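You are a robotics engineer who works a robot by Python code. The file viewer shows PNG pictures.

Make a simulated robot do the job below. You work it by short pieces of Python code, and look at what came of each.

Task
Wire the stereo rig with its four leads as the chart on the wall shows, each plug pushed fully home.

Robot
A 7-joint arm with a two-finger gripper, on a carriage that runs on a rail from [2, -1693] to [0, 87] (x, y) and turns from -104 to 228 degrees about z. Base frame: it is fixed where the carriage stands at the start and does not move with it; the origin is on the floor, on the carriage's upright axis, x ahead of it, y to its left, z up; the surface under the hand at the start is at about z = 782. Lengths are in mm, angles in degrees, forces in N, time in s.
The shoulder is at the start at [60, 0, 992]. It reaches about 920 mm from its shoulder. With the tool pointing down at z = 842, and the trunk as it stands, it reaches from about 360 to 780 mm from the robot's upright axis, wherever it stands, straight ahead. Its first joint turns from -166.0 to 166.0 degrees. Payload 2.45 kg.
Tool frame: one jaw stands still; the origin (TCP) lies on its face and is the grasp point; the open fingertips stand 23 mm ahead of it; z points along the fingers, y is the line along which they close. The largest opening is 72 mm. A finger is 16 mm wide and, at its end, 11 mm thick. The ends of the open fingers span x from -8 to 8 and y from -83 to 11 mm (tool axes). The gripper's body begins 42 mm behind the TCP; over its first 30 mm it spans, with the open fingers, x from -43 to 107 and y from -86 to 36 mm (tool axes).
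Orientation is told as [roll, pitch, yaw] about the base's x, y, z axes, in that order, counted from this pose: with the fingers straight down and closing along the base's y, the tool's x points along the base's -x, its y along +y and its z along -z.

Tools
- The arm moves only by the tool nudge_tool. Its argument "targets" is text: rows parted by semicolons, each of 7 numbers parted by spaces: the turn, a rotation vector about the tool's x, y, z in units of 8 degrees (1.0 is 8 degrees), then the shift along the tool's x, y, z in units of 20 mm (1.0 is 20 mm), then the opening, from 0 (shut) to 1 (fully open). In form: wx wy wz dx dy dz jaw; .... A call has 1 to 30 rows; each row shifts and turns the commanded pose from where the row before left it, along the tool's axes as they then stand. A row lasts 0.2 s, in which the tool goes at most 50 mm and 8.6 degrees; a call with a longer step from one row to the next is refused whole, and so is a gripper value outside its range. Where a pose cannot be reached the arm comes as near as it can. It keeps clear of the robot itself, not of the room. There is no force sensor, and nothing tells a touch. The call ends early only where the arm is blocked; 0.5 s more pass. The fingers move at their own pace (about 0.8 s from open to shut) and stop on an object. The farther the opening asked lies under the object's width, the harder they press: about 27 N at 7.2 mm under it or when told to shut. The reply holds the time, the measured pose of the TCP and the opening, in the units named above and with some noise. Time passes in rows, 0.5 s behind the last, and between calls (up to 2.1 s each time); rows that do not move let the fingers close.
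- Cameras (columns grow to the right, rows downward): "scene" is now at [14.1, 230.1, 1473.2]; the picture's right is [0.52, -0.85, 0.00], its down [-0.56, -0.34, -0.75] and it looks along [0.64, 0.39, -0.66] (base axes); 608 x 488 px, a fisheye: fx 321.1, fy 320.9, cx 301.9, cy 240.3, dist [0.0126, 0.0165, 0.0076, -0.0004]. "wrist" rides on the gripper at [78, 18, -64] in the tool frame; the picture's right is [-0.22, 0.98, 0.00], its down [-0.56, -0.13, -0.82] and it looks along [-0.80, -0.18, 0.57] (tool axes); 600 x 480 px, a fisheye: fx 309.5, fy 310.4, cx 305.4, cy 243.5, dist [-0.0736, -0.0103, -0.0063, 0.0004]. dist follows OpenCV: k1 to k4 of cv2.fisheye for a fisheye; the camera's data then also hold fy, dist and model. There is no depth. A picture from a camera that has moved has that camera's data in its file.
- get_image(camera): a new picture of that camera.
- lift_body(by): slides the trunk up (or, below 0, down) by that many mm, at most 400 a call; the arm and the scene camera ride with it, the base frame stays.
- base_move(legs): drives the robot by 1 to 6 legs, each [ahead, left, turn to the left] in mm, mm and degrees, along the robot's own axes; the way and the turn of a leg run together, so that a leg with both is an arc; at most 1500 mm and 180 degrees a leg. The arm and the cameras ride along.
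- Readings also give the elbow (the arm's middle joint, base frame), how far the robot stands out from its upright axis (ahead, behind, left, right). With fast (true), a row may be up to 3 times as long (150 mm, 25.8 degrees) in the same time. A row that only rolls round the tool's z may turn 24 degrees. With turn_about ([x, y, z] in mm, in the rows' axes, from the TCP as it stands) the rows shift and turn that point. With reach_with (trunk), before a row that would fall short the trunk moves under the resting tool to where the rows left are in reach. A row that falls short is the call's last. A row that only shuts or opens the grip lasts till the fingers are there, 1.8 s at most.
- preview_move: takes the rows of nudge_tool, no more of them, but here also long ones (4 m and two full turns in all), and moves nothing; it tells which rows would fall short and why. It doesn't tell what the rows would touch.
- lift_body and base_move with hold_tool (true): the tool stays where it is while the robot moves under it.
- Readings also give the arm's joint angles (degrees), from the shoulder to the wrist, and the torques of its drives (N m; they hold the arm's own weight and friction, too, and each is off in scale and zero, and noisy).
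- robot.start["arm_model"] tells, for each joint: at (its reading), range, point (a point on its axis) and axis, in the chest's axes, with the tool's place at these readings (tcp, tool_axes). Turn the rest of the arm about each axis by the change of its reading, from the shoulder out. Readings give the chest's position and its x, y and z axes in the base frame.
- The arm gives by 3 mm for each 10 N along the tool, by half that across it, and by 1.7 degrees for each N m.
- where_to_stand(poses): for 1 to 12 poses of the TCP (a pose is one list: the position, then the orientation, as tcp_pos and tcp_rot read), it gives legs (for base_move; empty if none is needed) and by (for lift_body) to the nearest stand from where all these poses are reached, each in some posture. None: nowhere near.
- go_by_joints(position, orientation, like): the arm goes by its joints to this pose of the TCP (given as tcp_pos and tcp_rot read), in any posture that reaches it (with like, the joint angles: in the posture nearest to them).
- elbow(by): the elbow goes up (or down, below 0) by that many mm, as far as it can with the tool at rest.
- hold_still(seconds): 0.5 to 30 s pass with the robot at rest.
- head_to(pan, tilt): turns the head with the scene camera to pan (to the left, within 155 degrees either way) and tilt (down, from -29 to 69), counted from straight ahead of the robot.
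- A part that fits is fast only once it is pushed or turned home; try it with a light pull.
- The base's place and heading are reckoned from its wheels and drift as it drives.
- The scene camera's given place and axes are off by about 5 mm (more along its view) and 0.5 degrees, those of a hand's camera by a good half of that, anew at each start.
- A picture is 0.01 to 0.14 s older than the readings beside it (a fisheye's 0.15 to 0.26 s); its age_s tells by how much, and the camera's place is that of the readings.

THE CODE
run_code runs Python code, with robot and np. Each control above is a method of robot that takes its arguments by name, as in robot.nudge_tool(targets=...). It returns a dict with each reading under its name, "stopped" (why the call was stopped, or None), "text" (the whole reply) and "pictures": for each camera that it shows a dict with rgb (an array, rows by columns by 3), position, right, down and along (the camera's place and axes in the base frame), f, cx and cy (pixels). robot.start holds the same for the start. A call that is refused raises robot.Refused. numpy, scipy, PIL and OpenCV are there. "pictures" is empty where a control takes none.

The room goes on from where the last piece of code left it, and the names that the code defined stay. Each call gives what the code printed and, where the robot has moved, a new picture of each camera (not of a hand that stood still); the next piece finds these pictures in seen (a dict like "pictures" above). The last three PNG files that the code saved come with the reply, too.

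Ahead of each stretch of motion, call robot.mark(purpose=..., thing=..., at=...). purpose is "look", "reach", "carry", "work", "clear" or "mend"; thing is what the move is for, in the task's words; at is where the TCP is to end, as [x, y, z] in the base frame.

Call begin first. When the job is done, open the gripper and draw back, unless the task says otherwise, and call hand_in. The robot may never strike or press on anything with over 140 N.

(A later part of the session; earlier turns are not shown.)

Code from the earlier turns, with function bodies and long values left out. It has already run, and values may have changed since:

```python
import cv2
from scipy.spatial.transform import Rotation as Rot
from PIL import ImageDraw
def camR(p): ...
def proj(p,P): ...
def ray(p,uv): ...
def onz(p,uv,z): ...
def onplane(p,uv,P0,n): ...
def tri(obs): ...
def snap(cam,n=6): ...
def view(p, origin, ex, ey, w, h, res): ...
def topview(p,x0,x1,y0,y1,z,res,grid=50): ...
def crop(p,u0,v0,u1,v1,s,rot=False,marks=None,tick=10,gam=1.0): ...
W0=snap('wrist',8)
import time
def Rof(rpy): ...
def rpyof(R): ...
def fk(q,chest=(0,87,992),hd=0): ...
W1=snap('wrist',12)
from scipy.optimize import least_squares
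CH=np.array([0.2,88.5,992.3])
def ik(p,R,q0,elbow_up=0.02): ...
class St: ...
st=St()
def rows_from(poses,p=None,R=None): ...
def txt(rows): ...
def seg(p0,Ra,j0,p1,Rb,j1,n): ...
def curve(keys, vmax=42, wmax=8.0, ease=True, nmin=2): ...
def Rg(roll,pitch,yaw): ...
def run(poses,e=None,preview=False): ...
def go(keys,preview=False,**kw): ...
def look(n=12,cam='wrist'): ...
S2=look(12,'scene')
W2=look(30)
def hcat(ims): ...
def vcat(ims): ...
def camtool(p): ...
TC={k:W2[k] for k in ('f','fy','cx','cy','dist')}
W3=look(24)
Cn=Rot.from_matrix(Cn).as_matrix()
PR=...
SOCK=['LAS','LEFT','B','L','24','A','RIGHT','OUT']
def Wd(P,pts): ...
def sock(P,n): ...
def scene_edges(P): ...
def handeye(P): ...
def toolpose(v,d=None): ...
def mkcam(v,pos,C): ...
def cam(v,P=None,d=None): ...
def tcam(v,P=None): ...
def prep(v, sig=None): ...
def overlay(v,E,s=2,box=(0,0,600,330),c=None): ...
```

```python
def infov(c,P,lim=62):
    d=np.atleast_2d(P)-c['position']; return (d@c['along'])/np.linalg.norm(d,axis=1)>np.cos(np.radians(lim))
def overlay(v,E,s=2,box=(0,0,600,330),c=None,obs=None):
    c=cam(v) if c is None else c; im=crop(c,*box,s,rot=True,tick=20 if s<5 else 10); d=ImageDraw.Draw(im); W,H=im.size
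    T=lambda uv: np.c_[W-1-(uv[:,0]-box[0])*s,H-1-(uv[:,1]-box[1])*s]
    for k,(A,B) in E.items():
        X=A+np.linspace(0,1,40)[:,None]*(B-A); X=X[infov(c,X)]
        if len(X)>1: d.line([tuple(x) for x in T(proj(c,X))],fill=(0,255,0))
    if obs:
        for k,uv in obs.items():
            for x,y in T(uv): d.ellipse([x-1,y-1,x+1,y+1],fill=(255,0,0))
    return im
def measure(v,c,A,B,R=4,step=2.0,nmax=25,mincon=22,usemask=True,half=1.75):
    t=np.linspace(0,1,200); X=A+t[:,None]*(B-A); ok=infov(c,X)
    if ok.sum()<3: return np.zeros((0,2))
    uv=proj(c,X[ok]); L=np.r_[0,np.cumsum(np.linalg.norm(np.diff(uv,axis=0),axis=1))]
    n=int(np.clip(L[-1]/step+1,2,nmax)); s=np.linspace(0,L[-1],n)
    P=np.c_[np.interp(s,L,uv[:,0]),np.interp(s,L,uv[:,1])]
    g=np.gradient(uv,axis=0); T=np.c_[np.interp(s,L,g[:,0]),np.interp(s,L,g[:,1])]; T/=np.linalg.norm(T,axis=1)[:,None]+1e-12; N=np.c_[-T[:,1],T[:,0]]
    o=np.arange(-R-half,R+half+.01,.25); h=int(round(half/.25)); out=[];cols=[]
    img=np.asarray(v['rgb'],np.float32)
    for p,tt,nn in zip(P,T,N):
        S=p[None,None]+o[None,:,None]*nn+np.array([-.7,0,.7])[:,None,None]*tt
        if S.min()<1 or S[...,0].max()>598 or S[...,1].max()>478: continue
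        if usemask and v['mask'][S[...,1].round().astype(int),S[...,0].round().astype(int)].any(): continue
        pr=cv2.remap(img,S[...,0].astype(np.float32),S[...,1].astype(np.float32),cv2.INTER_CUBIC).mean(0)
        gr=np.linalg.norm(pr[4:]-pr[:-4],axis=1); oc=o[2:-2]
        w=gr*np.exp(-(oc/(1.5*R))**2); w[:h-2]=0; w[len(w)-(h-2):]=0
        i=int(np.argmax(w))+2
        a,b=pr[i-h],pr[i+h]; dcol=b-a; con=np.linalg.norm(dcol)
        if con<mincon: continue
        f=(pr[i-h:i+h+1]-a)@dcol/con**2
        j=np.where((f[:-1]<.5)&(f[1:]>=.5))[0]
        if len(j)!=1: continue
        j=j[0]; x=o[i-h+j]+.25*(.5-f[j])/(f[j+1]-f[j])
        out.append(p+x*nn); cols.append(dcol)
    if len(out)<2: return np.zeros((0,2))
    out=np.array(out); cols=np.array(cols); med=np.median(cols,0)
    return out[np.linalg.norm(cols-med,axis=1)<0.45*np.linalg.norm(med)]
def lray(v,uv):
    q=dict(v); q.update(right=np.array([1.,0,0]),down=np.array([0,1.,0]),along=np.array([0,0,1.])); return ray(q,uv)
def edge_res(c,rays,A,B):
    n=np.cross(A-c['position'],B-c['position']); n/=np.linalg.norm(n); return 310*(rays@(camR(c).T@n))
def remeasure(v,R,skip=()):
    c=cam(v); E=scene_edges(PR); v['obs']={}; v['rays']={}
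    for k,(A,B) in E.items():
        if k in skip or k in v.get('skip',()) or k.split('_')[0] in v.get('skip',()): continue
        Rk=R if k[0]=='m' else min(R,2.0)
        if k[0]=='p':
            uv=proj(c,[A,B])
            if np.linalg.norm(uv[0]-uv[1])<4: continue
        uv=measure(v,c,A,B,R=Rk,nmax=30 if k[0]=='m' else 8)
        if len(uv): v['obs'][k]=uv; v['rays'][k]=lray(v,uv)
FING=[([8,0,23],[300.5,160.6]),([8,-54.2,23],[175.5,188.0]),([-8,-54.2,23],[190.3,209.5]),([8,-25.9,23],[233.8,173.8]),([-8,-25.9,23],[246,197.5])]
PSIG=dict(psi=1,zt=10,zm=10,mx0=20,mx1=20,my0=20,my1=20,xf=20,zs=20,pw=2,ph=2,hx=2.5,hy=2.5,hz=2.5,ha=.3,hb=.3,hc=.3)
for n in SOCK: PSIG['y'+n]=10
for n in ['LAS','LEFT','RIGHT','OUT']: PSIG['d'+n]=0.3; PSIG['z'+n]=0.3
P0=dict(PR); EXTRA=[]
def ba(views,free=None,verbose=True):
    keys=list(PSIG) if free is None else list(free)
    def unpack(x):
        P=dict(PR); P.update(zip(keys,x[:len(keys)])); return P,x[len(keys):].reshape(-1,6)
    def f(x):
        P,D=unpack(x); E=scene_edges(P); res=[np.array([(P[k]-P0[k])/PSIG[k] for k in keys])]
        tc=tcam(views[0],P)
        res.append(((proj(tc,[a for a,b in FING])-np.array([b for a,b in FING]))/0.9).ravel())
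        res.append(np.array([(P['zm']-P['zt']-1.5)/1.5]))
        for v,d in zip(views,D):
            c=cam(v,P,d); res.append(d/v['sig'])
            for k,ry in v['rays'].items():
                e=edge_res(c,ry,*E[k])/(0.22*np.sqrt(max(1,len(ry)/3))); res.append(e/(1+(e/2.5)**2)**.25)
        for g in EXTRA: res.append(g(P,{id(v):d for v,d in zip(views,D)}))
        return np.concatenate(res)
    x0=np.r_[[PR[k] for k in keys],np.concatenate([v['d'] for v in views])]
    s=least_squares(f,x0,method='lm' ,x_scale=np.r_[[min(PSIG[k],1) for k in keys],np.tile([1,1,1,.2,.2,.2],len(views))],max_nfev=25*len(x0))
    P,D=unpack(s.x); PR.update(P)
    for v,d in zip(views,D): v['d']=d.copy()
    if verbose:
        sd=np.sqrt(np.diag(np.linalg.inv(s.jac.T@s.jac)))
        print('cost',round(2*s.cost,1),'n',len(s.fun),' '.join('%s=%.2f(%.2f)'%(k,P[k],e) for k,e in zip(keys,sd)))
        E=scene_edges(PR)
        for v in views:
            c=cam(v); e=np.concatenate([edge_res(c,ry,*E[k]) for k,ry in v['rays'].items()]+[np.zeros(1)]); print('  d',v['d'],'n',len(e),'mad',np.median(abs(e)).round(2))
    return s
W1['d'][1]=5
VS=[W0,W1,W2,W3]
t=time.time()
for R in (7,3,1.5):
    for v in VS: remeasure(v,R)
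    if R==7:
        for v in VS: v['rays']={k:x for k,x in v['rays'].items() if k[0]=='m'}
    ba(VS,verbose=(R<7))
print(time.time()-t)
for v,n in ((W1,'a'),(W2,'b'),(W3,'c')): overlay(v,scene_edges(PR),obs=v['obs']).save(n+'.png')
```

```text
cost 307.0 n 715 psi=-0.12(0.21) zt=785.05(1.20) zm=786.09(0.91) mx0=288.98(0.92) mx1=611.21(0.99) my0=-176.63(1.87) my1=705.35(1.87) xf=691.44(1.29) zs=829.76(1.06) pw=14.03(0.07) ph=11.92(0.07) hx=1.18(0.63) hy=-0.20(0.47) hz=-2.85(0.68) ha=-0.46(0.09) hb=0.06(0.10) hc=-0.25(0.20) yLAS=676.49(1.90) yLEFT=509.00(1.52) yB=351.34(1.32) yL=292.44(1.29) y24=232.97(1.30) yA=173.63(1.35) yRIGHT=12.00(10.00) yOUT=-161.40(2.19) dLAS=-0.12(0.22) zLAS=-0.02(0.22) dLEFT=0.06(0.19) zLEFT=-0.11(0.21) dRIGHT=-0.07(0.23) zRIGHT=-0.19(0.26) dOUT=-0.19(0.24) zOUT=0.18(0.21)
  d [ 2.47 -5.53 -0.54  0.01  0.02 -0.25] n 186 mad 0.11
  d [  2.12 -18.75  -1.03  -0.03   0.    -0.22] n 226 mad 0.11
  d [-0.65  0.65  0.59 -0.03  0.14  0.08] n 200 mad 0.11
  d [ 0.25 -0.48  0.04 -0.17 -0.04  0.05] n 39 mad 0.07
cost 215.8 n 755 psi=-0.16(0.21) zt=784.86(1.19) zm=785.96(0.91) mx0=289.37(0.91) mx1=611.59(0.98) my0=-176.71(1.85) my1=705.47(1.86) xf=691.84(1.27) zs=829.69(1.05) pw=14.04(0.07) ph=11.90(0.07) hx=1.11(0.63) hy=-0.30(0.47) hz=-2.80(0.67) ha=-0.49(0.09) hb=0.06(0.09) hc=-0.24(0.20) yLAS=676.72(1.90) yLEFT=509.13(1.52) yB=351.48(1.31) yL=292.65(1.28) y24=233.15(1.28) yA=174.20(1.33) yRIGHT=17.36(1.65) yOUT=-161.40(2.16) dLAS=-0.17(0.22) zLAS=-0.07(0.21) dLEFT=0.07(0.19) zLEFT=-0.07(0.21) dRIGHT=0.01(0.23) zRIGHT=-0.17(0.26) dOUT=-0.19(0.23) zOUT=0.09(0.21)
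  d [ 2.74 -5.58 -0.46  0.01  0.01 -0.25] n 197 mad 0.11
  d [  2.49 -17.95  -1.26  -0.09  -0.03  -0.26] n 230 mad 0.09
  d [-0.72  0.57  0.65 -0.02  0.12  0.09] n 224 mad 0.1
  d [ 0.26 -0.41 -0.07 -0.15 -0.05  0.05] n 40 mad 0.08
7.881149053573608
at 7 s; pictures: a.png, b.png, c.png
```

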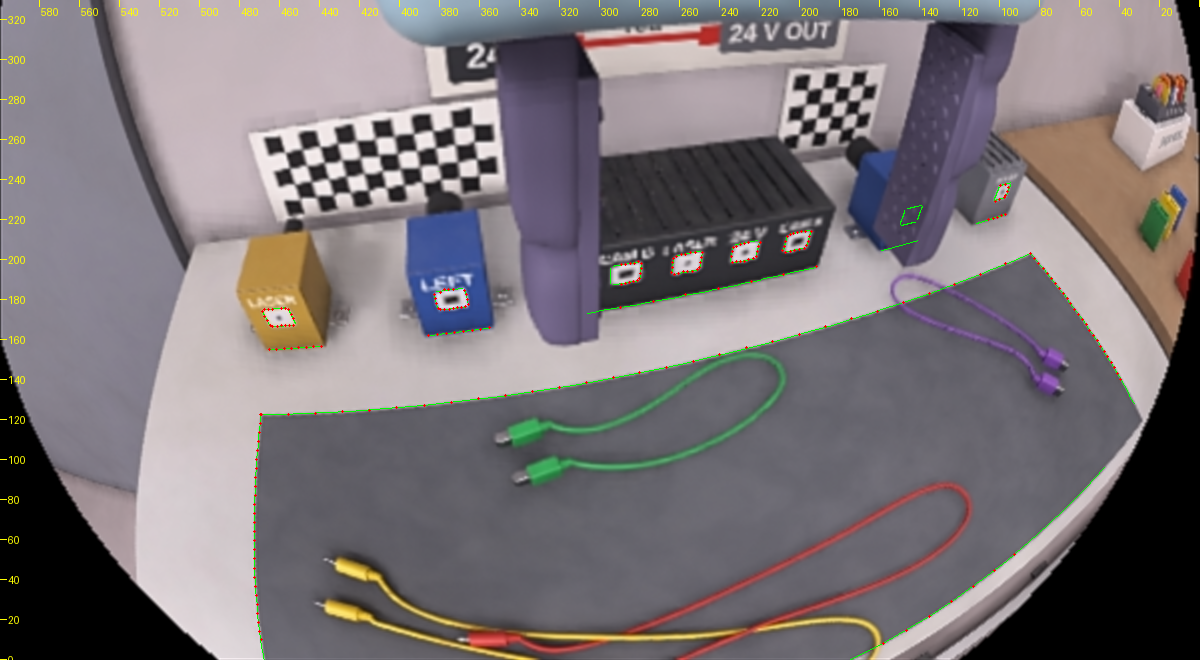

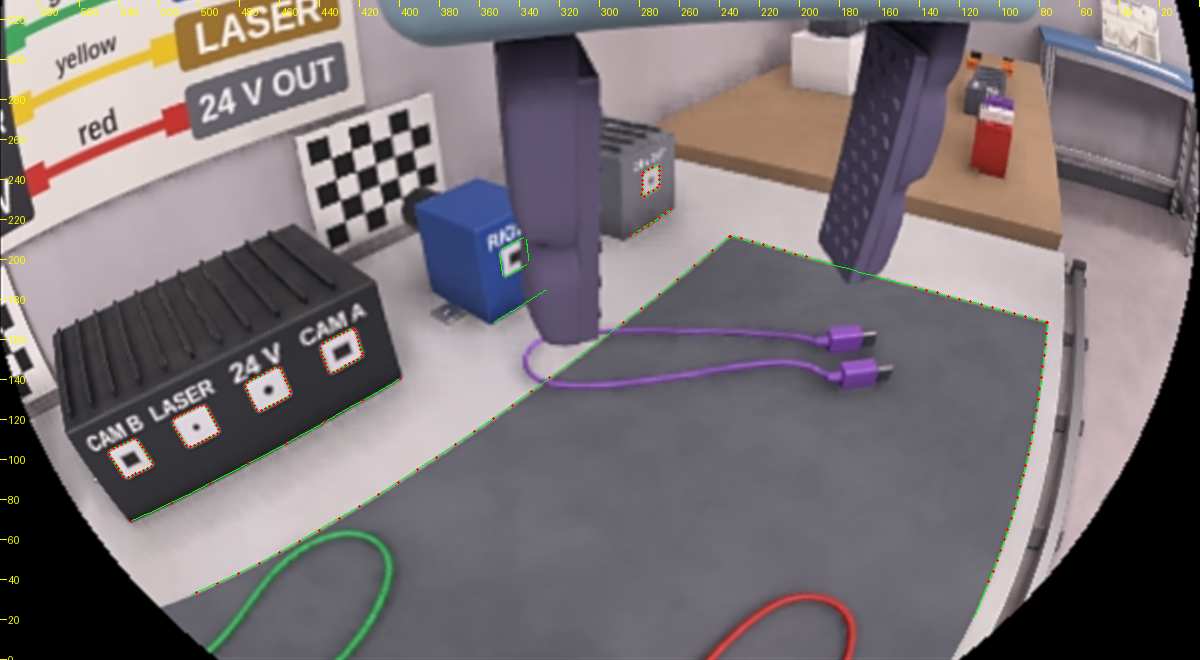

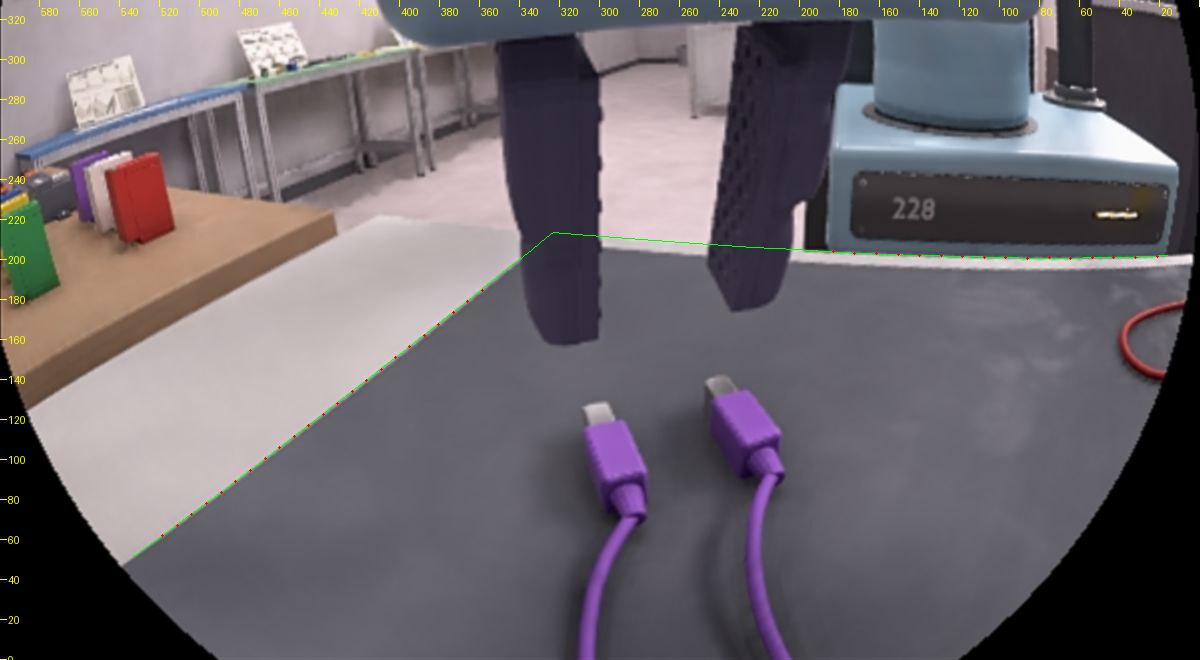

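```python
def edgepts(v,P,N,R,mincon=22,half=1.75,pol=0,usemask=True,inside=None):
    # P points, N outward normals; pol=+1: outside brighter, -1: outside darker; inside: test on the inner colour
    T=np.c_[N[:,1],-N[:,0]]; o=np.arange(-R-half,R+half+.01,.25); h=int(round(half/.25)); out=[];cols=[];idx=[]
    img=np.asarray(v['rgb'],np.float32); Hh,Ww=img.shape[:2]
    for ii,(p,tt,nn) in enumerate(zip(P,T,N)):
        S=p[None,None]+o[None,:,None]*nn+np.array([-.6,0,.6])[:,None,None]*tt
        if S.min()<1 or S[...,0].max()>Ww-2 or S[...,1].max()>Hh-2: continue
        if usemask and v['mask'][S[...,1].round().astype(int),S[...,0].round().astype(int)].any(): continue
        pr=cv2.remap(img,S[...,0].astype(np.float32),S[...,1].astype(np.float32),cv2.INTER_CUBIC).mean(0)
        dd=pr[4:]-pr[:-4]; gr=np.linalg.norm(dd,axis=1); oc=o[2:-2]
        if pol: gr=gr*(dd.sum(1)*pol>0)
        if inside is not None:
            ci=inside(pr); gr=np.maximum(ci[:-4]-ci[4:],0)
        w=gr*np.exp(-(oc/(1.5*R))**2); w[:h-2]=0; w[len(w)-(h-2):]=0
        if w.max()<=0: continue
        i=int(np.argmax(w))+2
        a,b=pr[i-h],pr[i+h]; dcol=b-a; con=np.linalg.norm(dcol)
        if con<mincon: continue
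        if inside is not None:
            ca,cb=inside(a[None])[0],inside(b[None])[0]
            if ca<14 or cb>0.45*ca: continue
        f=(pr[i-h:i+h+1]-a)@dcol/con**2
        j=np.where((f[:-1]<.5)&(f[1:]>=.5))[0]
        if len(j)!=1: continue
        j=j[0]; x=o[i-h+j]+.25*(.5-f[j])/(f[j+1]-f[j])
        out.append(p+x*nn); cols.append(dcol); idx.append(ii)
    return np.array(out).reshape(-1,2),np.array(cols).reshape(-1,3),np.array(idx,int)
def measure(v,c,A,B,I,pol,R=4,step=2.0,nmax=25):
    t=np.linspace(0,1,300); X=A+t[:,None]*(B-A); ok=infov(c,X)
    if ok.sum()<3: return np.zeros((0,2))
    X=X[ok]; uv=proj(c,X); L=np.r_[0,np.cumsum(np.linalg.norm(np.diff(uv,axis=0),axis=1))]
    n=int(np.clip(L[-1]/step+1,2,nmax)); s=np.linspace(0,L[-1],n)
    ip=lambda a: np.c_[np.interp(s,L,a[:,0]),np.interp(s,L,a[:,1])]
    P=ip(uv); T=ip(np.gradient(uv,axis=0)); T/=np.linalg.norm(T,axis=1)[:,None]+1e-12; N=np.c_[-T[:,1],T[:,0]]
    N*=-np.sign(((ip(proj(c,X+np.array(I)))-P)*N).sum(1))[:,None]
    out,cols,_=edgepts(v,P,N,R,pol=pol)
    if len(out)<2: return np.zeros((0,2))
    med=np.median(cols,0)
    return out[np.linalg.norm(cols-med,axis=1)<0.45*np.linalg.norm(med)]
INW={'m_near':[1,0,0],'m_far':[-1,0,0],'m_r':[0,1,0],'m_l':[0,-1,0],'t':[0,0,-1],'b':[0,0,1],'l':[0,-1,0],'r':[0,1,0]}
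def remeasure(v,R,Rp=2.0):
    c=cam(v); E=scene_edges(PR); v['obs']={}; v['rays']={}
    for k,(A,B) in E.items():
        if k in v.get('skip',()) or k.split('_')[0] in v.get('skip',()): continue
        if k[0]=='p':
            uv=proj(c,[A,B])
            if np.linalg.norm(uv[0]-uv[1])<4: continue
        uv=measure(v,c,A,B,INW.get(k,INW.get(k[-1])),-1 if k[0]=='p' else 1,R=R if k[0]=='m' else min(R,Rp),nmax=30 if k[0]=='m' else 10)
        if len(uv): v['obs'][k]=uv; v['rays'][k]=lray(v,uv)
# plug models: origin at the centre of the body's front face, x to the nose, y wide, z thin
def sd_box(X,c,h,r):
    q=np.abs(X-c)-(np.array(h)-r); return np.linalg.norm(np.maximum(q,0),axis=-1)+np.minimum(q.max(-1),0)-r
def sd_cone(X,x0,x1,r0,r1,r):
    rr=np.hypot(X[...,1],X[...,2]); t=(X[...,0]-x0)/(x1-x0); a=(rr-(r0+(r1-r0)*t))/np.hypot(1,(r1-r0)/(x1-x0))+r
    b=np.abs(X[...,0]-(x0+x1)/2)-abs(x1-x0)/2+r
    return np.hypot(np.maximum(a,0),np.maximum(b,0))+np.minimum(np.maximum(a,b),0)-r
def parts(M):
    if M['kind']=='box':
        body=lambda X: sd_box(X,np.array([-M['L']/2,0,0]),[M['L']/2,M['a'],M['b']],M['r'])
        nose=lambda X: sd_box(X,np.array([M['Ln']/2-1,0,0]),[M['Ln']/2+1,M['na'],M['nb']],0.5)
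    else:
        body=lambda X: sd_cone(X,-M['L'],0,M['a'],M['b'],M['r'])
        nose=lambda X: sd_cone(X,-1,M['Ln'],M['na'],M['na'],0.5)
    return dict(body=body,nose=nose,boot=lambda X: sd_cone(X,-M['L']+1,-M['L']-M['Ls'],M['r0'],M['r1'],0.4))
def raysd(f,o,d,cen=np.array([-10.,0,0])):
    t0=((cen-o)*d).sum(-1); lo=t0-32; hi=t0+32; g=0.381966
    a=lo+g*(hi-lo); b=hi-g*(hi-lo); fa=f(o+a[:,None]*d); fb=f(o+b[:,None]*d)
    for i in range(22):
        m=fa<fb; hi=np.where(m,b,hi); lo=np.where(m,lo,a)
        n=np.where(m,lo+g*(hi-lo),hi-g*(hi-lo)); fn=f(o+n[:,None]*d)
        a,b,fa,fb=np.where(m,n,b),np.where(m,a,n),np.where(m,fn,fb),np.where(m,fa,fn)
    return np.minimum(fa,fb),(a+b)/2
def PRot(e): return Rot.from_euler('ZYX',e,degrees=True).as_matrix()   # yaw, pitch(+ = nose down), roll
def sil(c,M,pos,Rp,step=1.5):
    cen=proj(c,[pos+Rp@np.array([-10.,0,0])])[0]; dist=np.linalg.norm(pos-c['position']); rad=32*320/dist; st_=max(rad/70,.25)
    g=np.arange(-rad,rad,st_); uu,vv=np.meshgrid(cen[0]+g,cen[1]+g); d=ray(c,np.c_[uu.ravel(),vv.ravel()])@Rp; o=Rp.T@(c['position']-pos)
    F={k:raysd(f,o,d)[0].reshape(uu.shape) for k,f in parts(M).items()}; out={}
    for k,D in F.items():
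        cs,_=cv2.findContours((D<0).astype(np.uint8),cv2.RETR_EXTERNAL,cv2.CHAIN_APPROX_NONE)
        if not cs: continue
        cc=max(cs,key=len)[:,0]; cc=cc[::max(1,int(step/st_))]; gy,gx=np.gradient(D); G=np.c_[gx[cc[:,1],cc[:,0]],gy[cc[:,1],cc[:,0]]]/st_; gn=np.linalg.norm(G,axis=1)+1e-9
        N=G/gn[:,None]; Pp=np.c_[uu[cc[:,1],cc[:,0]],vv[cc[:,1],cc[:,0]]]-N*(D[cc[:,1],cc[:,0]]/gn)[:,None]
        oth=np.min([F[j][cc[:,1],cc[:,0]] for j in F if j!=k],0); keep=oth>0.8
        out[k]=(Pp[keep],N[keep])
    return out
CI=dict(purple=lambda p:(p[:,0]+p[:,2])/2-p[:,1]-3,green=lambda p:p[:,1]-(p[:,0]+p[:,2])/2+3,yellow=lambda p:(p[:,0]+p[:,1])/2-p[:,2]+5,red=lambda p:p[:,0]-(p[:,1]+p[:,2])/2)
def plugobs(v,c,M,pos,Rp,col,R=2.5,usemask=True,use=('body','nose','boot')):
    O={}
    for k,(Pp,N) in sil(c,M,pos,Rp).items():
        if k not in use or not len(Pp): continue
        uv,_,_=edgepts(v,Pp,N,R,mincon=18,half=1.5,usemask=usemask,inside=None if k=='nose' else CI[col])
        if len(uv): O[k]=(uv,lray(v,uv))
    return O
def plugres(c,M,pos,Rp,O,sig=0.35):
    res=[np.zeros(0)]; o=Rp.T@(c['position']-pos); F=parts(M)
    for k,(uv,ry) in O.items():
        s,t=raysd(F[k],o,ry@camR(c).T@Rp); e=s/t*310/(sig*(1.5 if k=='nose' else 1)); res.append(e/(1+(e/1.5)**2)**.35/2)
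    return np.concatenate(res)
def showplug(c,M,pos,Rp,O=None,s=None,rot=True,gam=1.0):
    cen=proj(c,[pos+Rp@np.array([-10.,0,0])])[0]; rad=int(27*320/np.linalg.norm(pos-c['position']))+3; s=s or max(3,int(300/rad))
    u0,v0=int(cen[0])-rad,int(cen[1])-rad; im=crop(c,u0,v0,u0+2*rad,v0+2*rad,s,rot=rot,gam=gam); d=ImageDraw.Draw(im); W,H=im.size
    T=lambda uv: np.c_[W-1-(uv[:,0]-u0)*s,H-1-(uv[:,1]-v0)*s] if rot else np.c_[(uv[:,0]-u0)*s,(uv[:,1]-v0)*s]
    for k,(Pp,N) in sil(c,M,pos,Rp,step=0.7).items():
        for x,y in T(Pp): d.ellipse([x-.8,y-.8,x+.8,y+.8],fill=(0,255,255))
    for k,(uv,_) in (O or {}).items():
        for x,y in T(uv): d.ellipse([x-1.2,y-1.2,x+1.2,y+1.2],fill=(255,255,255))
    return im
PR.update(P0); 
for v in VS: v['d'][:]=0
W1['d'][1]=-14
for R in (7,3,1.5):
    for v in VS: remeasure(v,R)
    if R==7:
        for v in VS: v['rays']={k:x for k,x in v['rays'].items() if k[0]=='m'}
    ba(VS,verbose=(R<2))
MB=dict(kind='box',L=24.,a=8.,b=6.,r=1.2,Ln=12.,na=6.,nb=4.,Ls=11.,r0=4.5,r1=3.2)
c3=cam(W3); zt_=PR['zm']+16
a=onz(c3,[[297.5,118.5],[286.5,92.5],[235,133.5],[219,110]],zt_); print(a)
ims=[]
PL={}
for nm,f,b in (('P2',a[0],a[1]),('P1',a[2],a[3])):
    yaw=np.degrees(np.arctan2(*(f-b)[[1,0]])); PL[nm]=np.r_[f[:2],PR['zm']+8,yaw,0,90]; print(nm,PL[nm])
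    ims.append(hcat([showplug(cam(v),MB,PL[nm][:3],PRot(PL[nm][3:])) for v in (W3,W2)]))
vcat(ims).save('a.png')
```

```text
cost 191.9 n 778 psi=-0.04(0.21) zt=780.97(1.20) zm=781.08(0.92) mx0=289.10(0.91) mx1=615.26(0.97) my0=-182.53(1.85) my1=709.92(1.87) xf=695.49(1.27) zs=826.23(1.06) pw=14.17(0.07) ph=12.00(0.07) hx=0.73(0.62) hy=-0.64(0.47) hz=-2.15(0.66) ha=-0.46(0.09) hb=0.02(0.09) hc=-0.33(0.19) yLAS=680.30(1.90) yLEFT=511.28(1.52) yB=352.18(1.31) yL=292.77(1.27) y24=232.74(1.28) yA=173.18(1.32) yRIGHT=14.97(1.64) yOUT=-165.53(2.15) dLAS=-0.16(0.22) zLAS=-0.09(0.22) dLEFT=0.08(0.19) zLEFT=-0.11(0.21) dRIGHT=-0.07(0.23) zRIGHT=-0.25(0.25) dOUT=-0.14(0.23) zOUT=0.14(0.22)
  d [ 1.91 -4.36 -0.05 -0.02  0.   -0.26] n 208 mad 0.1
  d [  1.72 -16.21  -0.7   -0.09  -0.    -0.25] n 232 mad 0.09
  d [-0.37  0.5  -0.25  0.06  0.1   0.16] n 231 mad 0.08
  d [ 0.05 -0.38  0.38 -0.13  0.01  0.01] n 43 mad 0.05
[[447.01 -78.22 797.08]
 [466.35 -64.08 797.08]
 [423.86 -46.8  797.08]
 [444.31 -32.93 797.08]]
P2 [ 447.01  -78.22  789.08 -143.81    0.     90.  ]
P1 [ 423.86  -46.8   789.08 -145.85    0.     90.  ]
at 7 s; pictures: a.png
```

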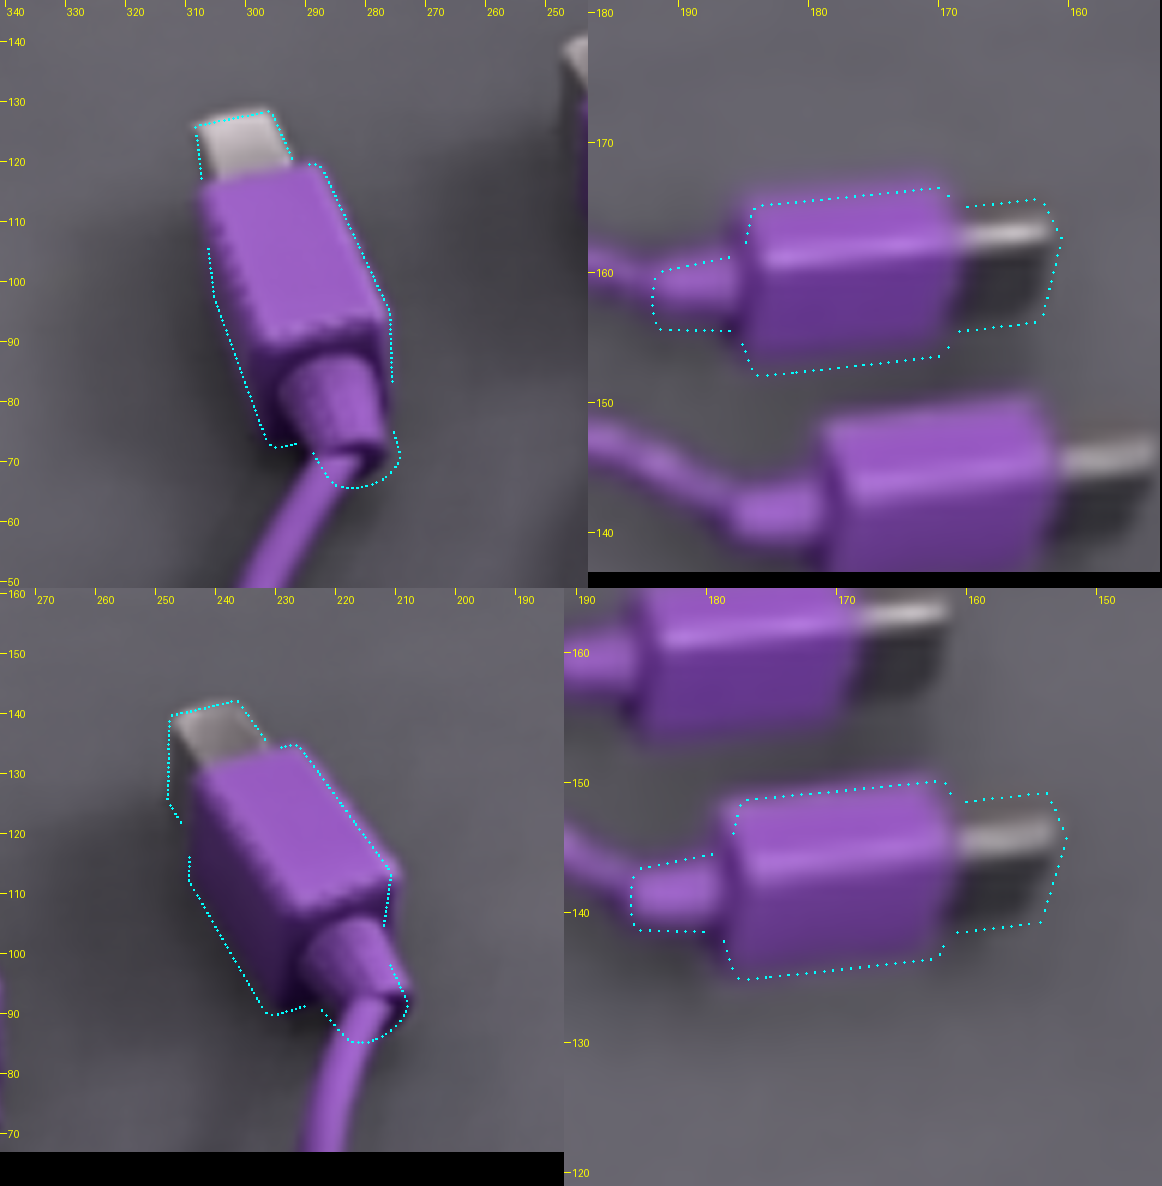

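```python
def fitplugs(names,views,M,col,dims=(),iters=(2.5,1.5),zsig=0.5,rollsig=3,use=('body','nose','boot')):
    for R in iters:
        O={(n,i):plugobs(v,cam(v),M,PL[n][:3],PRot(PL[n][3:]),col,R=R,use=use) for n in names for i,v in enumerate(views)}
        C=[cam(v) for v in views]; X0=np.concatenate([PL[n] for n in names]); k=len(X0)
        def f(x):
            m=dict(M); m.update(zip(dims,x[k:k+len(dims)])); res=[(x[k:k+len(dims)]-np.array([M[d] for d in dims]))/1.5]
            sh=x[k+len(dims):].reshape(-1,2); res.append(sh.ravel()/0.1)
            for j,n in enumerate(names):
                p=x[6*j:6*j+6]; Rp=PRot(p[3:]); r0=np.round(PL[n][5]/90)*90
                h=m['a'] if (m['kind']!='box' or r0%180) else m['b']
                res.append([((p[:3]+Rp[:,0]*-m['L']/2)[2]-PR['zm']-h)/zsig,p[4]/3,(p[5]-r0)/rollsig])
                for i,c in enumerate(C):
                    c=dict(c)
                    if i>0:
                        Cm=camR(c)@Rot.from_rotvec([sh[i-1,0],sh[i-1,1],0],degrees=True).as_matrix(); c.update(right=Cm[:,0],down=Cm[:,1],along=Cm[:,2])
                    res.append(plugres(c,m,p[:3],Rp,O[n,i]))
            return np.concatenate(res)
        s=least_squares(f,np.r_[X0,[M[d] for d in dims],np.zeros(2*(len(views)-1))],diff_step=None,x_scale=1.0,max_nfev=25,jac=lambda x:numjac(f,x))
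        for j,n in enumerate(names): PL[n]=s.x[6*j:6*j+6].copy()
        M.update(zip(dims,map(float,s.x[k:k+len(dims)])))
    sd=np.sqrt(np.diag(np.linalg.pinv(s.jac.T@s.jac)))
    for j,n in enumerate(names): print(n,PL[n],'sd',sd[6*j:6*j+6])
    if dims: print({d:(round(M[d],2),round(e,2)) for d,e in zip(dims,sd[k:])})
    print('cost',round(2*s.cost,1),len(s.fun),'view shifts',s.x[k+len(dims):])
    return vcat([hcat([showplug(cam(v),M,PL[n][:3],PRot(PL[n][3:]),O[n,i]) for i,v in enumerate(views)]) for n in names])
def numjac(f,x,h=0.02):
    f0=f(x); J=np.zeros((len(f0),len(x)))
    for i in range(len(x)):
        y=x.copy(); y[i]+=h; J[:,i]=(f(y)-f0)/h
    return J
t=time.time()
fitplugs(['P2','P1'],[W3,W2],MB,'purple',dims=('L','a','b','Ln','na','nb','Ls','r0','r1')).save('a.png'); print(time.time()-t)
```

```text
P2 [ 447.66  -77.92  789.53 -144.56   -0.02   92.71] sd [0.46 0.26 0.37 0.31 0.74 0.95]
P1 [ 424.53  -46.36  789.56 -143.8    -0.39   92.18] sd [0.46 0.2  0.32 0.42 0.68 1.15]
{'L': (23.51, np.float64(0.39)), 'a': (8.08, np.float64(0.12)), 'b': (5.81, np.float64(0.1)), 'Ln': (11.99, np.float64(0.45)), 'na': (6.62, np.float64(0.29)), 'nb': (3.56, np.float64(0.13)), 'Ls': (10.04, np.float64(0.32)), 'r0': (3.99, np.float64(0.58)), 'r1': (3.01, np.float64(0.23))}
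cost 49.5 418 view shifts [ 0.08 -0.04]
11.847416639328003
at 7 s; pictures: a.png
```

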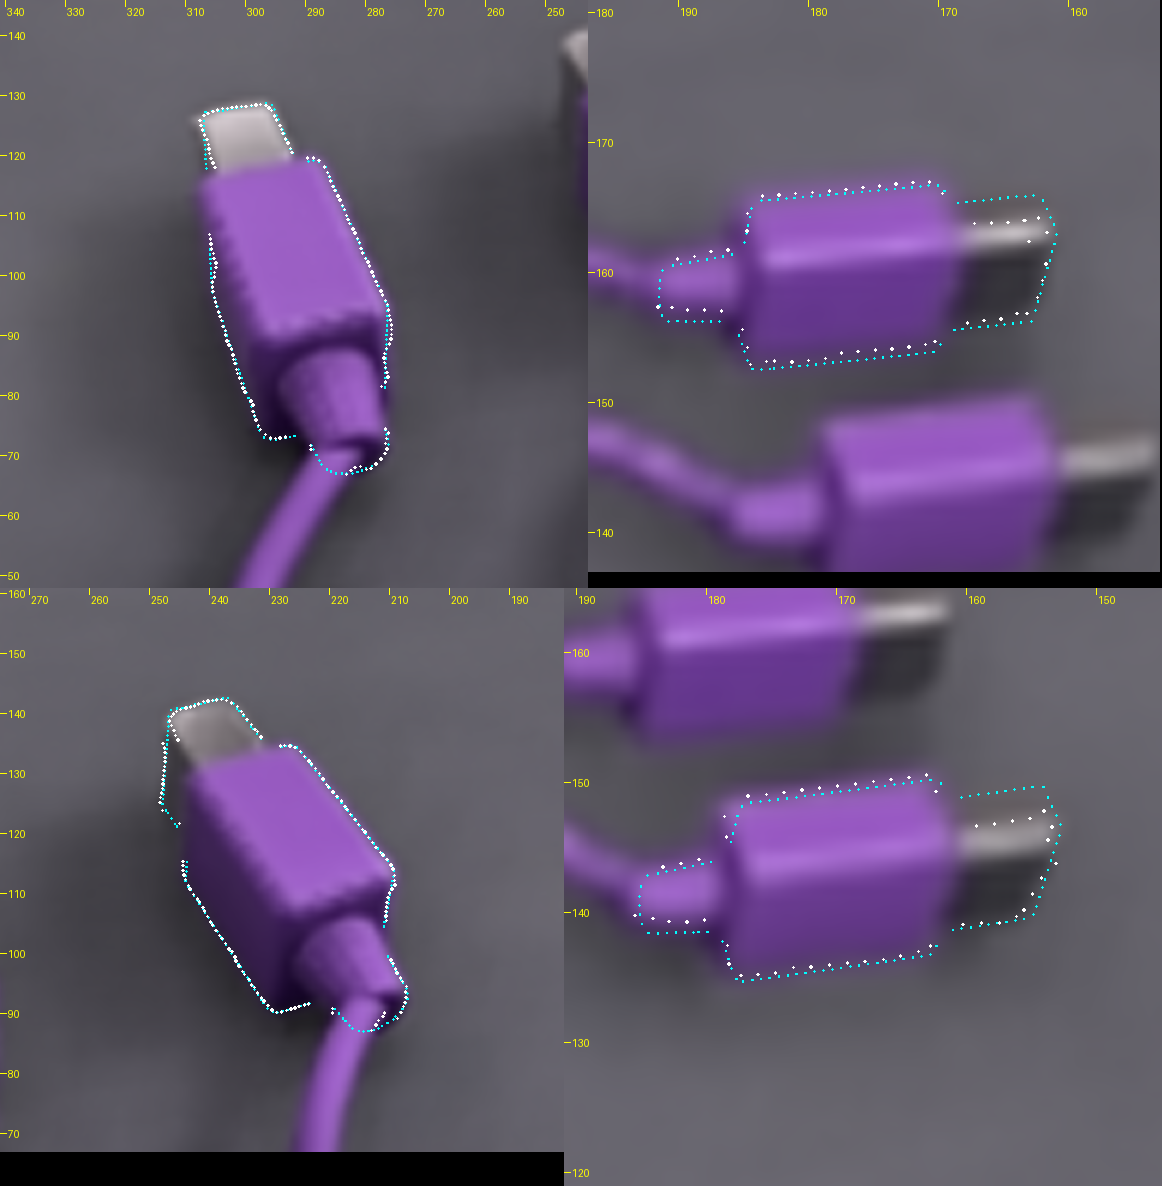

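```python
MB.update(L=24.,a=8.,b=6.,Ln=12.,na=6.,nb=3.8,Ls=10.,r0=4.1,r1=3.0)
def offs(v): return toolpose(v)[0]-v['cmd_p']
def hd(yaw): 
    a=np.radians(yaw); return np.array([np.cos(a),np.sin(a),0]),np.array([-np.sin(a),np.cos(a),0])
UP=np.array([0,0,1.])
print(offs(W3))
yaw=-144.5; F,Lf=hd(yaw); R=Rg(0,-20,yaw); e=[0,-20,yaw]
base=np.r_[PL['P2'][:2],781.4]
def tcp_for(corner): return corner-R@np.array([8,-26,23.])-offs(W3)
c0=base-16*F-8.5*Lf+9.5*UP
robot.mark(purpose="work",thing="roll the first purple plug onto its flat side",at=[float(x) for x in tcp_for(c0+17.5*Lf+7.3*UP)])
poses,Q=curve([(st.p,st.e,st.jaw),(tcp_for(c0+22*UP),e,0.36),(tcp_for(c0),e,0.36)],vmax=18)
for dl,dz in ((0.5,0),(3,0.3),(6,2.3),(9.5,4.5),(13.5,6.2),(17.5,7.3)): poses.append((tcp_for(c0+dl*Lf+dz*UP),R,0.36))
print(np.array([p[0] for p in poses]))
r=run(poses,e=e)
W4=prep(look(20))
crop(W4,200,80,380,240,6,rot=True).save('a.png')
```

```text
[-0.58 -0.03  0.16]
[[481.24 -65.7  869.13]
 [475.27 -76.32 856.51]
 [471.83 -82.43 840.58]
 [471.72 -82.64 823.  ]
 [471.72 -82.64 815.09]
 [472.01 -83.04 815.09]
 [473.46 -85.08 815.39]
 [475.2  -87.52 817.39]
 [477.23 -90.37 819.59]
 [479.56 -93.63 821.29]
 [481.88 -96.88 822.39]]
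t 9.3 stopped None tcp [480.4, -95.5, 824.0] [-0.2, -19.9, -144.8] grip 25.9
  cmd [481.88 -96.88 822.39] err [-1.48  1.38  1.61] rot err [ 0.21  0.03 -0.37]
  q [-8.4, 49.4, -36.4, 108.4, 3.2, 48.6, 98.9] tau [-0.67, -17.33, -3.09, -2.97, -0.31, 0.13, -0.28] elbow [385.8, 109.5, 1233.7] chest [0.7, 84.1, 992.5]
at 9 s; pictures: scene, wrist, a.png
```

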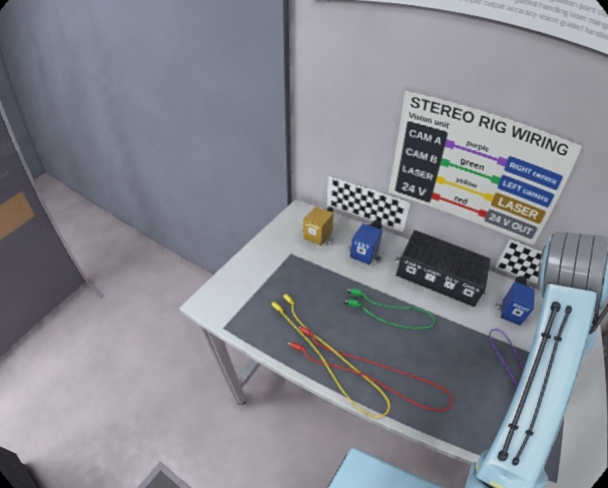

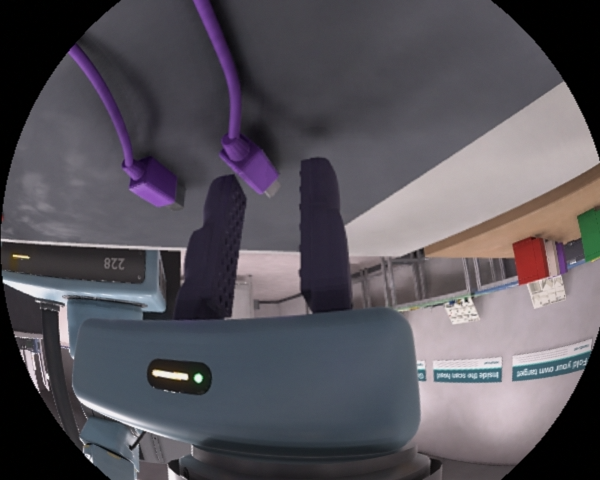

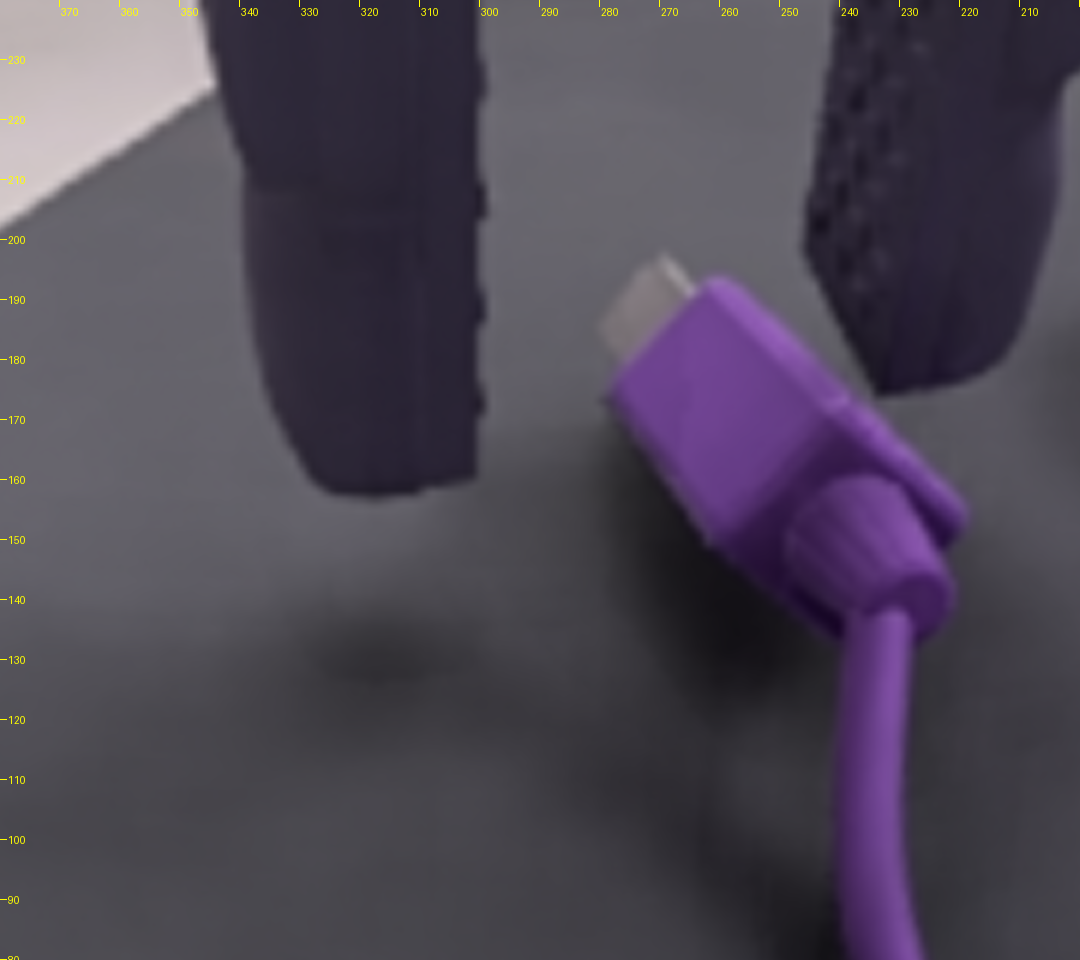

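```python
for R_ in (4,1.5): remeasure(W4,R_); ba([W4],free=[],verbose=R_<2)
print(offs(W4))
def fitfree(v,M,x0,col,prior=None,iters=(4,2.5,1.5),c=None,usemask=True,use=('body','nose','boot')):
    c=cam(v) if c is None else c; x=np.array(x0,float)
    for R in iters:
        O=plugobs(v,c,M,x[:3],PRot(x[3:]),col,R=R,usemask=usemask,use=use)
        f=lambda y: np.r_[plugres(c,M,y[:3],PRot(y[3:]),O),(y-x0)/np.array([8,8,8,15,15,20]),prior(y) if prior else []]
        s=least_squares(f,x,jac=lambda y:numjac(f,y),max_nfev=30); x=s.x
    print('fit',x,'sd',np.sqrt(np.diag(np.linalg.inv(s.jac.T@s.jac))),'cost',round(2*s.cost,1),len(s.fun))
    return x,O
def lowest(M,x):
    Rp=PRot(x[3:])
    if M['kind']=='box':
        r=M['r']; C=np.array([[a,b,c] for a in (-r,-M['L']+r) for b in (M['a']-r,r-M['a']) for c in (M['b']-r,r-M['b'])]); return (x[:3]+C@Rp.T)[:,2].min()-r
    return min(x[2]-M['b'],x[2]-M['L']*Rp[2,0]-M['a'])
ontable=lambda M,s=0.5: (lambda x:[(lowest(M,x)-PR['zm']-0.2)/s])
x0=PL['P2'].copy(); x0[:3]+=10*Lf+1.5*UP; x0[5]=45
x,O=fitfree(W4,MB,x0,'purple',ontable(MB),iters=(6,4,2.5,1.5),usemask=False)
showplug(cam(W4),MB,x[:3],PRot(x[3:]),O).save('a.png')
p_,R_=toolpose(W4); cor=p_+R_@np.array([8,-25.9,23]); loc=PRot(x[3:]).T@(cor-x[:3]); print('corner in plug frame',loc,'height',cor[2]-PR['zm'],'plug moved',(x[:3]-PL['P2'][:3])@np.array([F,Lf,UP]).T)
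x1,O1=fitfree(W4,MB,PL['P1'],'purple',ontable(MB))
showplug(cam(W4),MB,x1[:3],PRot(x1[3:]),O1).save('b.png')
```

```text
cost 25.6 n 59 
  d [-0.1   0.06  0.26 -0.09 -0.01 -0.08] n 43 mad 0.1
[-0.94  1.07  0.95]
fit [ 456.54  -85.52  791.63 -150.13    9.75   48.07] sd [0.64 0.2  0.35 0.28 0.43 0.54] cost 18.8 103
corner in plug frame [-14.32   0.61   6.82] height 17.917840239069278 plug moved [-2.81 11.34  2.1 ]
fit [ 423.43  -47.    788.8  -142.84   -0.52   91.57] sd [0.51 0.14 0.26 0.62 0.46 1.36] cost 18.4 141
at 9 s; pictures: a.png, b.png
```

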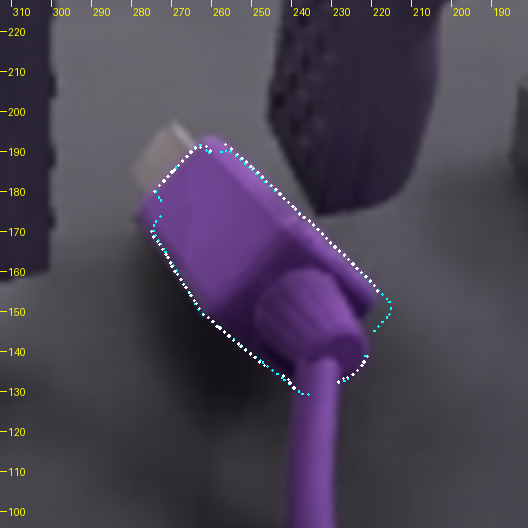

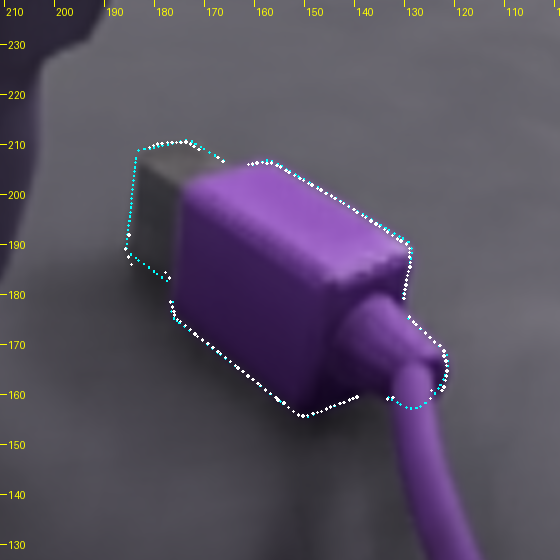

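```python
def fitpts(c,pairs,x0,prior=None):
    X=np.array([a for a,b in pairs],float); U=np.array([b for a,b in pairs],float)
    f=lambda y: np.r_[(proj(c,y[:3]+X@PRot(y[3:]).T)-U).ravel(),(y-x0)/20,prior(y) if prior else []]
    s=least_squares(f,x0); print('pts',s.x,'rms',np.sqrt(np.mean(s.fun[:2*len(X)]**2)).round(2)); return s.x
xa=fitpts(cam(W4),[([-.4,7.6,5.6],[260.3,193.7]),([-.4,7.6,-5.6],[278.3,174.5]),([-23.6,7.6,-5.6],[261.3,149.2]),([-23.6,7.6,5.6],[239.2,173]),([-23.6,-7.6,5.6],[218.7,153.3]),([-34,0,0],[228,139]),([11.8,5.8,3.6],[269,197.3]),([11.8,5.8,-3.6],[280.3,185.3])],x,ontable(MB))
x,O=fitfree(W4,MB,xa,'purple',ontable(MB,1.0),iters=(2,1.5),usemask=False)
showplug(cam(W4),MB,x[:3],PRot(x[3:]),O).save('a.png')
loc=PRot(x[3:]).T@(cor-x[:3]); print('corner in plug frame',loc,'height',cor[2]-PR['zm'],'plug moved',(x[:3]-PL['P2'][:3])@np.array([F,Lf,UP]).T,lowest(MB,x))
Wb=snap('wrist',4); print(np.abs(cv2.GaussianBlur(Wb['rgb']-W4['rgb'],(0,0),1.5)).max())
```

```text
pts [ 451.21  -89.34  790.71 -144.21    2.88   48.5 ] rms 0.69
fit [ 454.8   -88.2   792.86 -145.35    3.93   48.52] sd [0.7  0.23 0.36 0.29 0.55 0.51] cost 26.6 130
corner in plug frame [-16.94   0.57   6.87] height 17.917840239069278 plug moved [ 0.16 12.52  3.33] 783.4917593269126
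8.192073060138718
at 9 s; pictures: a.png
```

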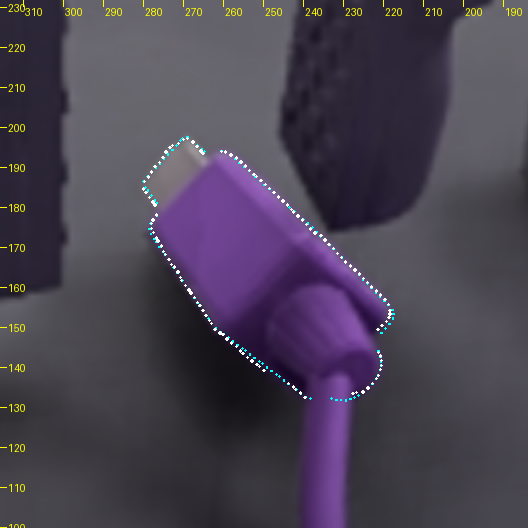

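```python
p0=st.p.copy()
poses=[(p0+dl*Lf+dz*UP,R,0.36) for dl,dz in ((2.5,-.4),(5,-1.3),(7.5,-2.4),(10,-3.4),(12,-3.8))]
robot.mark(purpose="work",thing="roll the first purple plug onto its flat side",at=[float(a) for a in poses[-1][0]])
r=run(poses,e=e)
W5=prep(look(20))
crop(W5,170,80,380,240,5,rot=True).save('a.png')
```

```text
t 10.7 stopped None tcp [487.7, -105.1, 818.8] [-0.1, -20.0, -144.7] grip 25.9
  cmd [ 488.85 -106.65  818.59] err [-1.15  1.55  0.21] rot err [ 0.08  0.05 -0.23]
  q [-7.0, 50.6, -36.1, 106.2, 3.0, 49.6, 98.0] tau [-1.27, -17.92, -2.84, -2.72, -0.09, -0.09, -0.24] elbow [394.9, 100.5, 1226.6] chest [0.6, 84.1, 992.5]
at 11 s; pictures: scene, wrist, a.png
```

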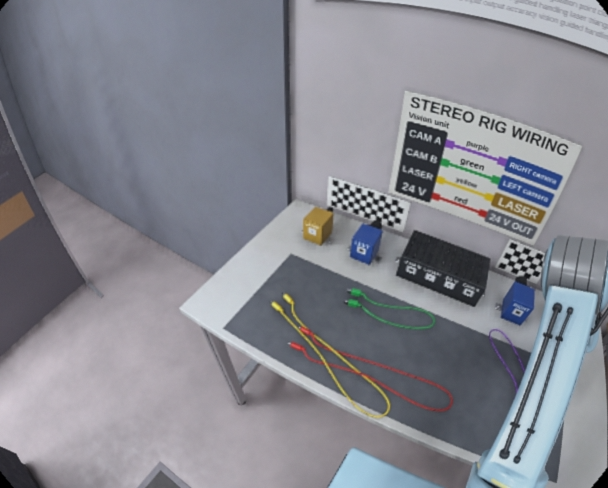

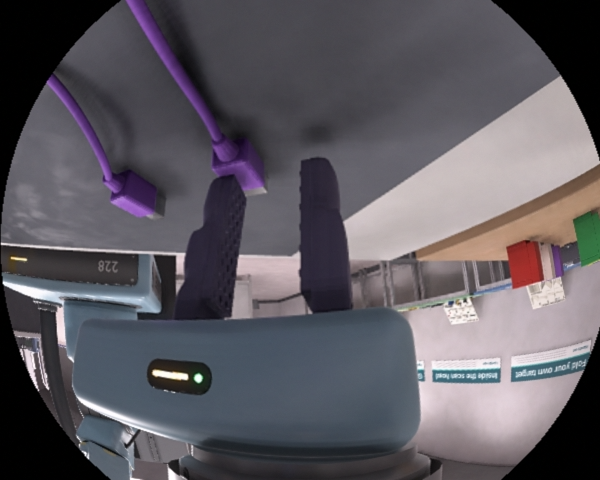

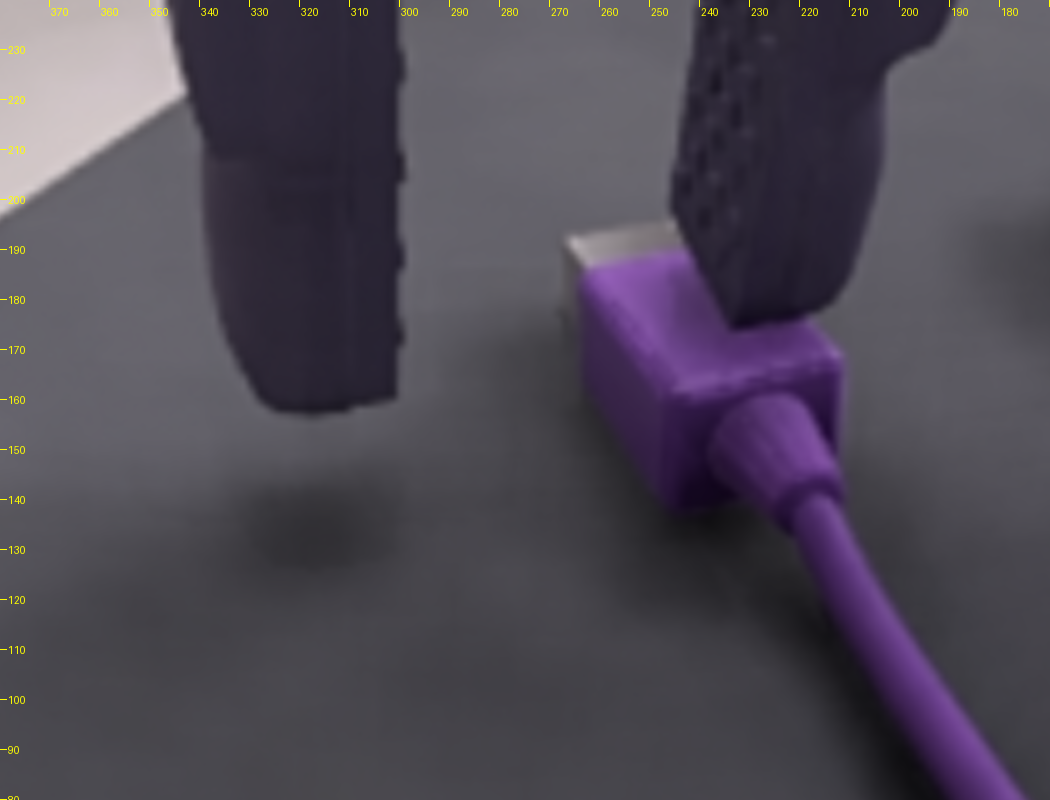

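```python
for R_ in (4,1.5): remeasure(W5,R_); ba([W5],free=[],verbose=R_<2)
print(offs(W5))
xa=fitpts(cam(W5),[([-.4,7.6,5.6],[263,185.5]),([-23.6,7.6,5.6],[244.5,161.5]),([-23.6,-7.6,5.6],[212,168.5]),([-23.6,7.6,-5.6],[245.5,138]),([11.8,5.8,3.6],[266.5,192]),([-34,0,0],[219,138.5])],np.r_[x[:3]+8*Lf-3*UP,-144,0,0],ontable(MB))
x,O=fitfree(W5,MB,xa,'purple',ontable(MB,0.7),iters=(2,1.5),usemask=True)
showplug(cam(W5),MB,x[:3],PRot(x[3:]),O).save('a.png')
p_,R_=toolpose(W5); cor=p_+R_@np.array([8,-25.9,23]);print('corner in plug frame',PRot(x[3:]).T@(cor-x[:3]),'height',cor[2]-PR['zm'],lowest(MB,x))
PL['P2']=x.copy()
```

```text
cost 33.2 n 58 
  d [-0.16 -0.52  1.45 -0.04  0.03 -0.05] n 42 mad 0.07
[-0.66  0.49  1.77]
pts [ 453.41  -95.71  787.02 -146.42    0.24    0.  ] rms 0.73
fit [ 453.29  -96.05  786.72 -146.21    0.88   -0.02] sd [0.83 0.25 0.53 0.49 0.63 1.62] cost 10.4 92
corner in plug frame [-22.45   1.92   8.97] height 14.956402662060896 780.7408721118269
at 11 s; pictures: a.png
```

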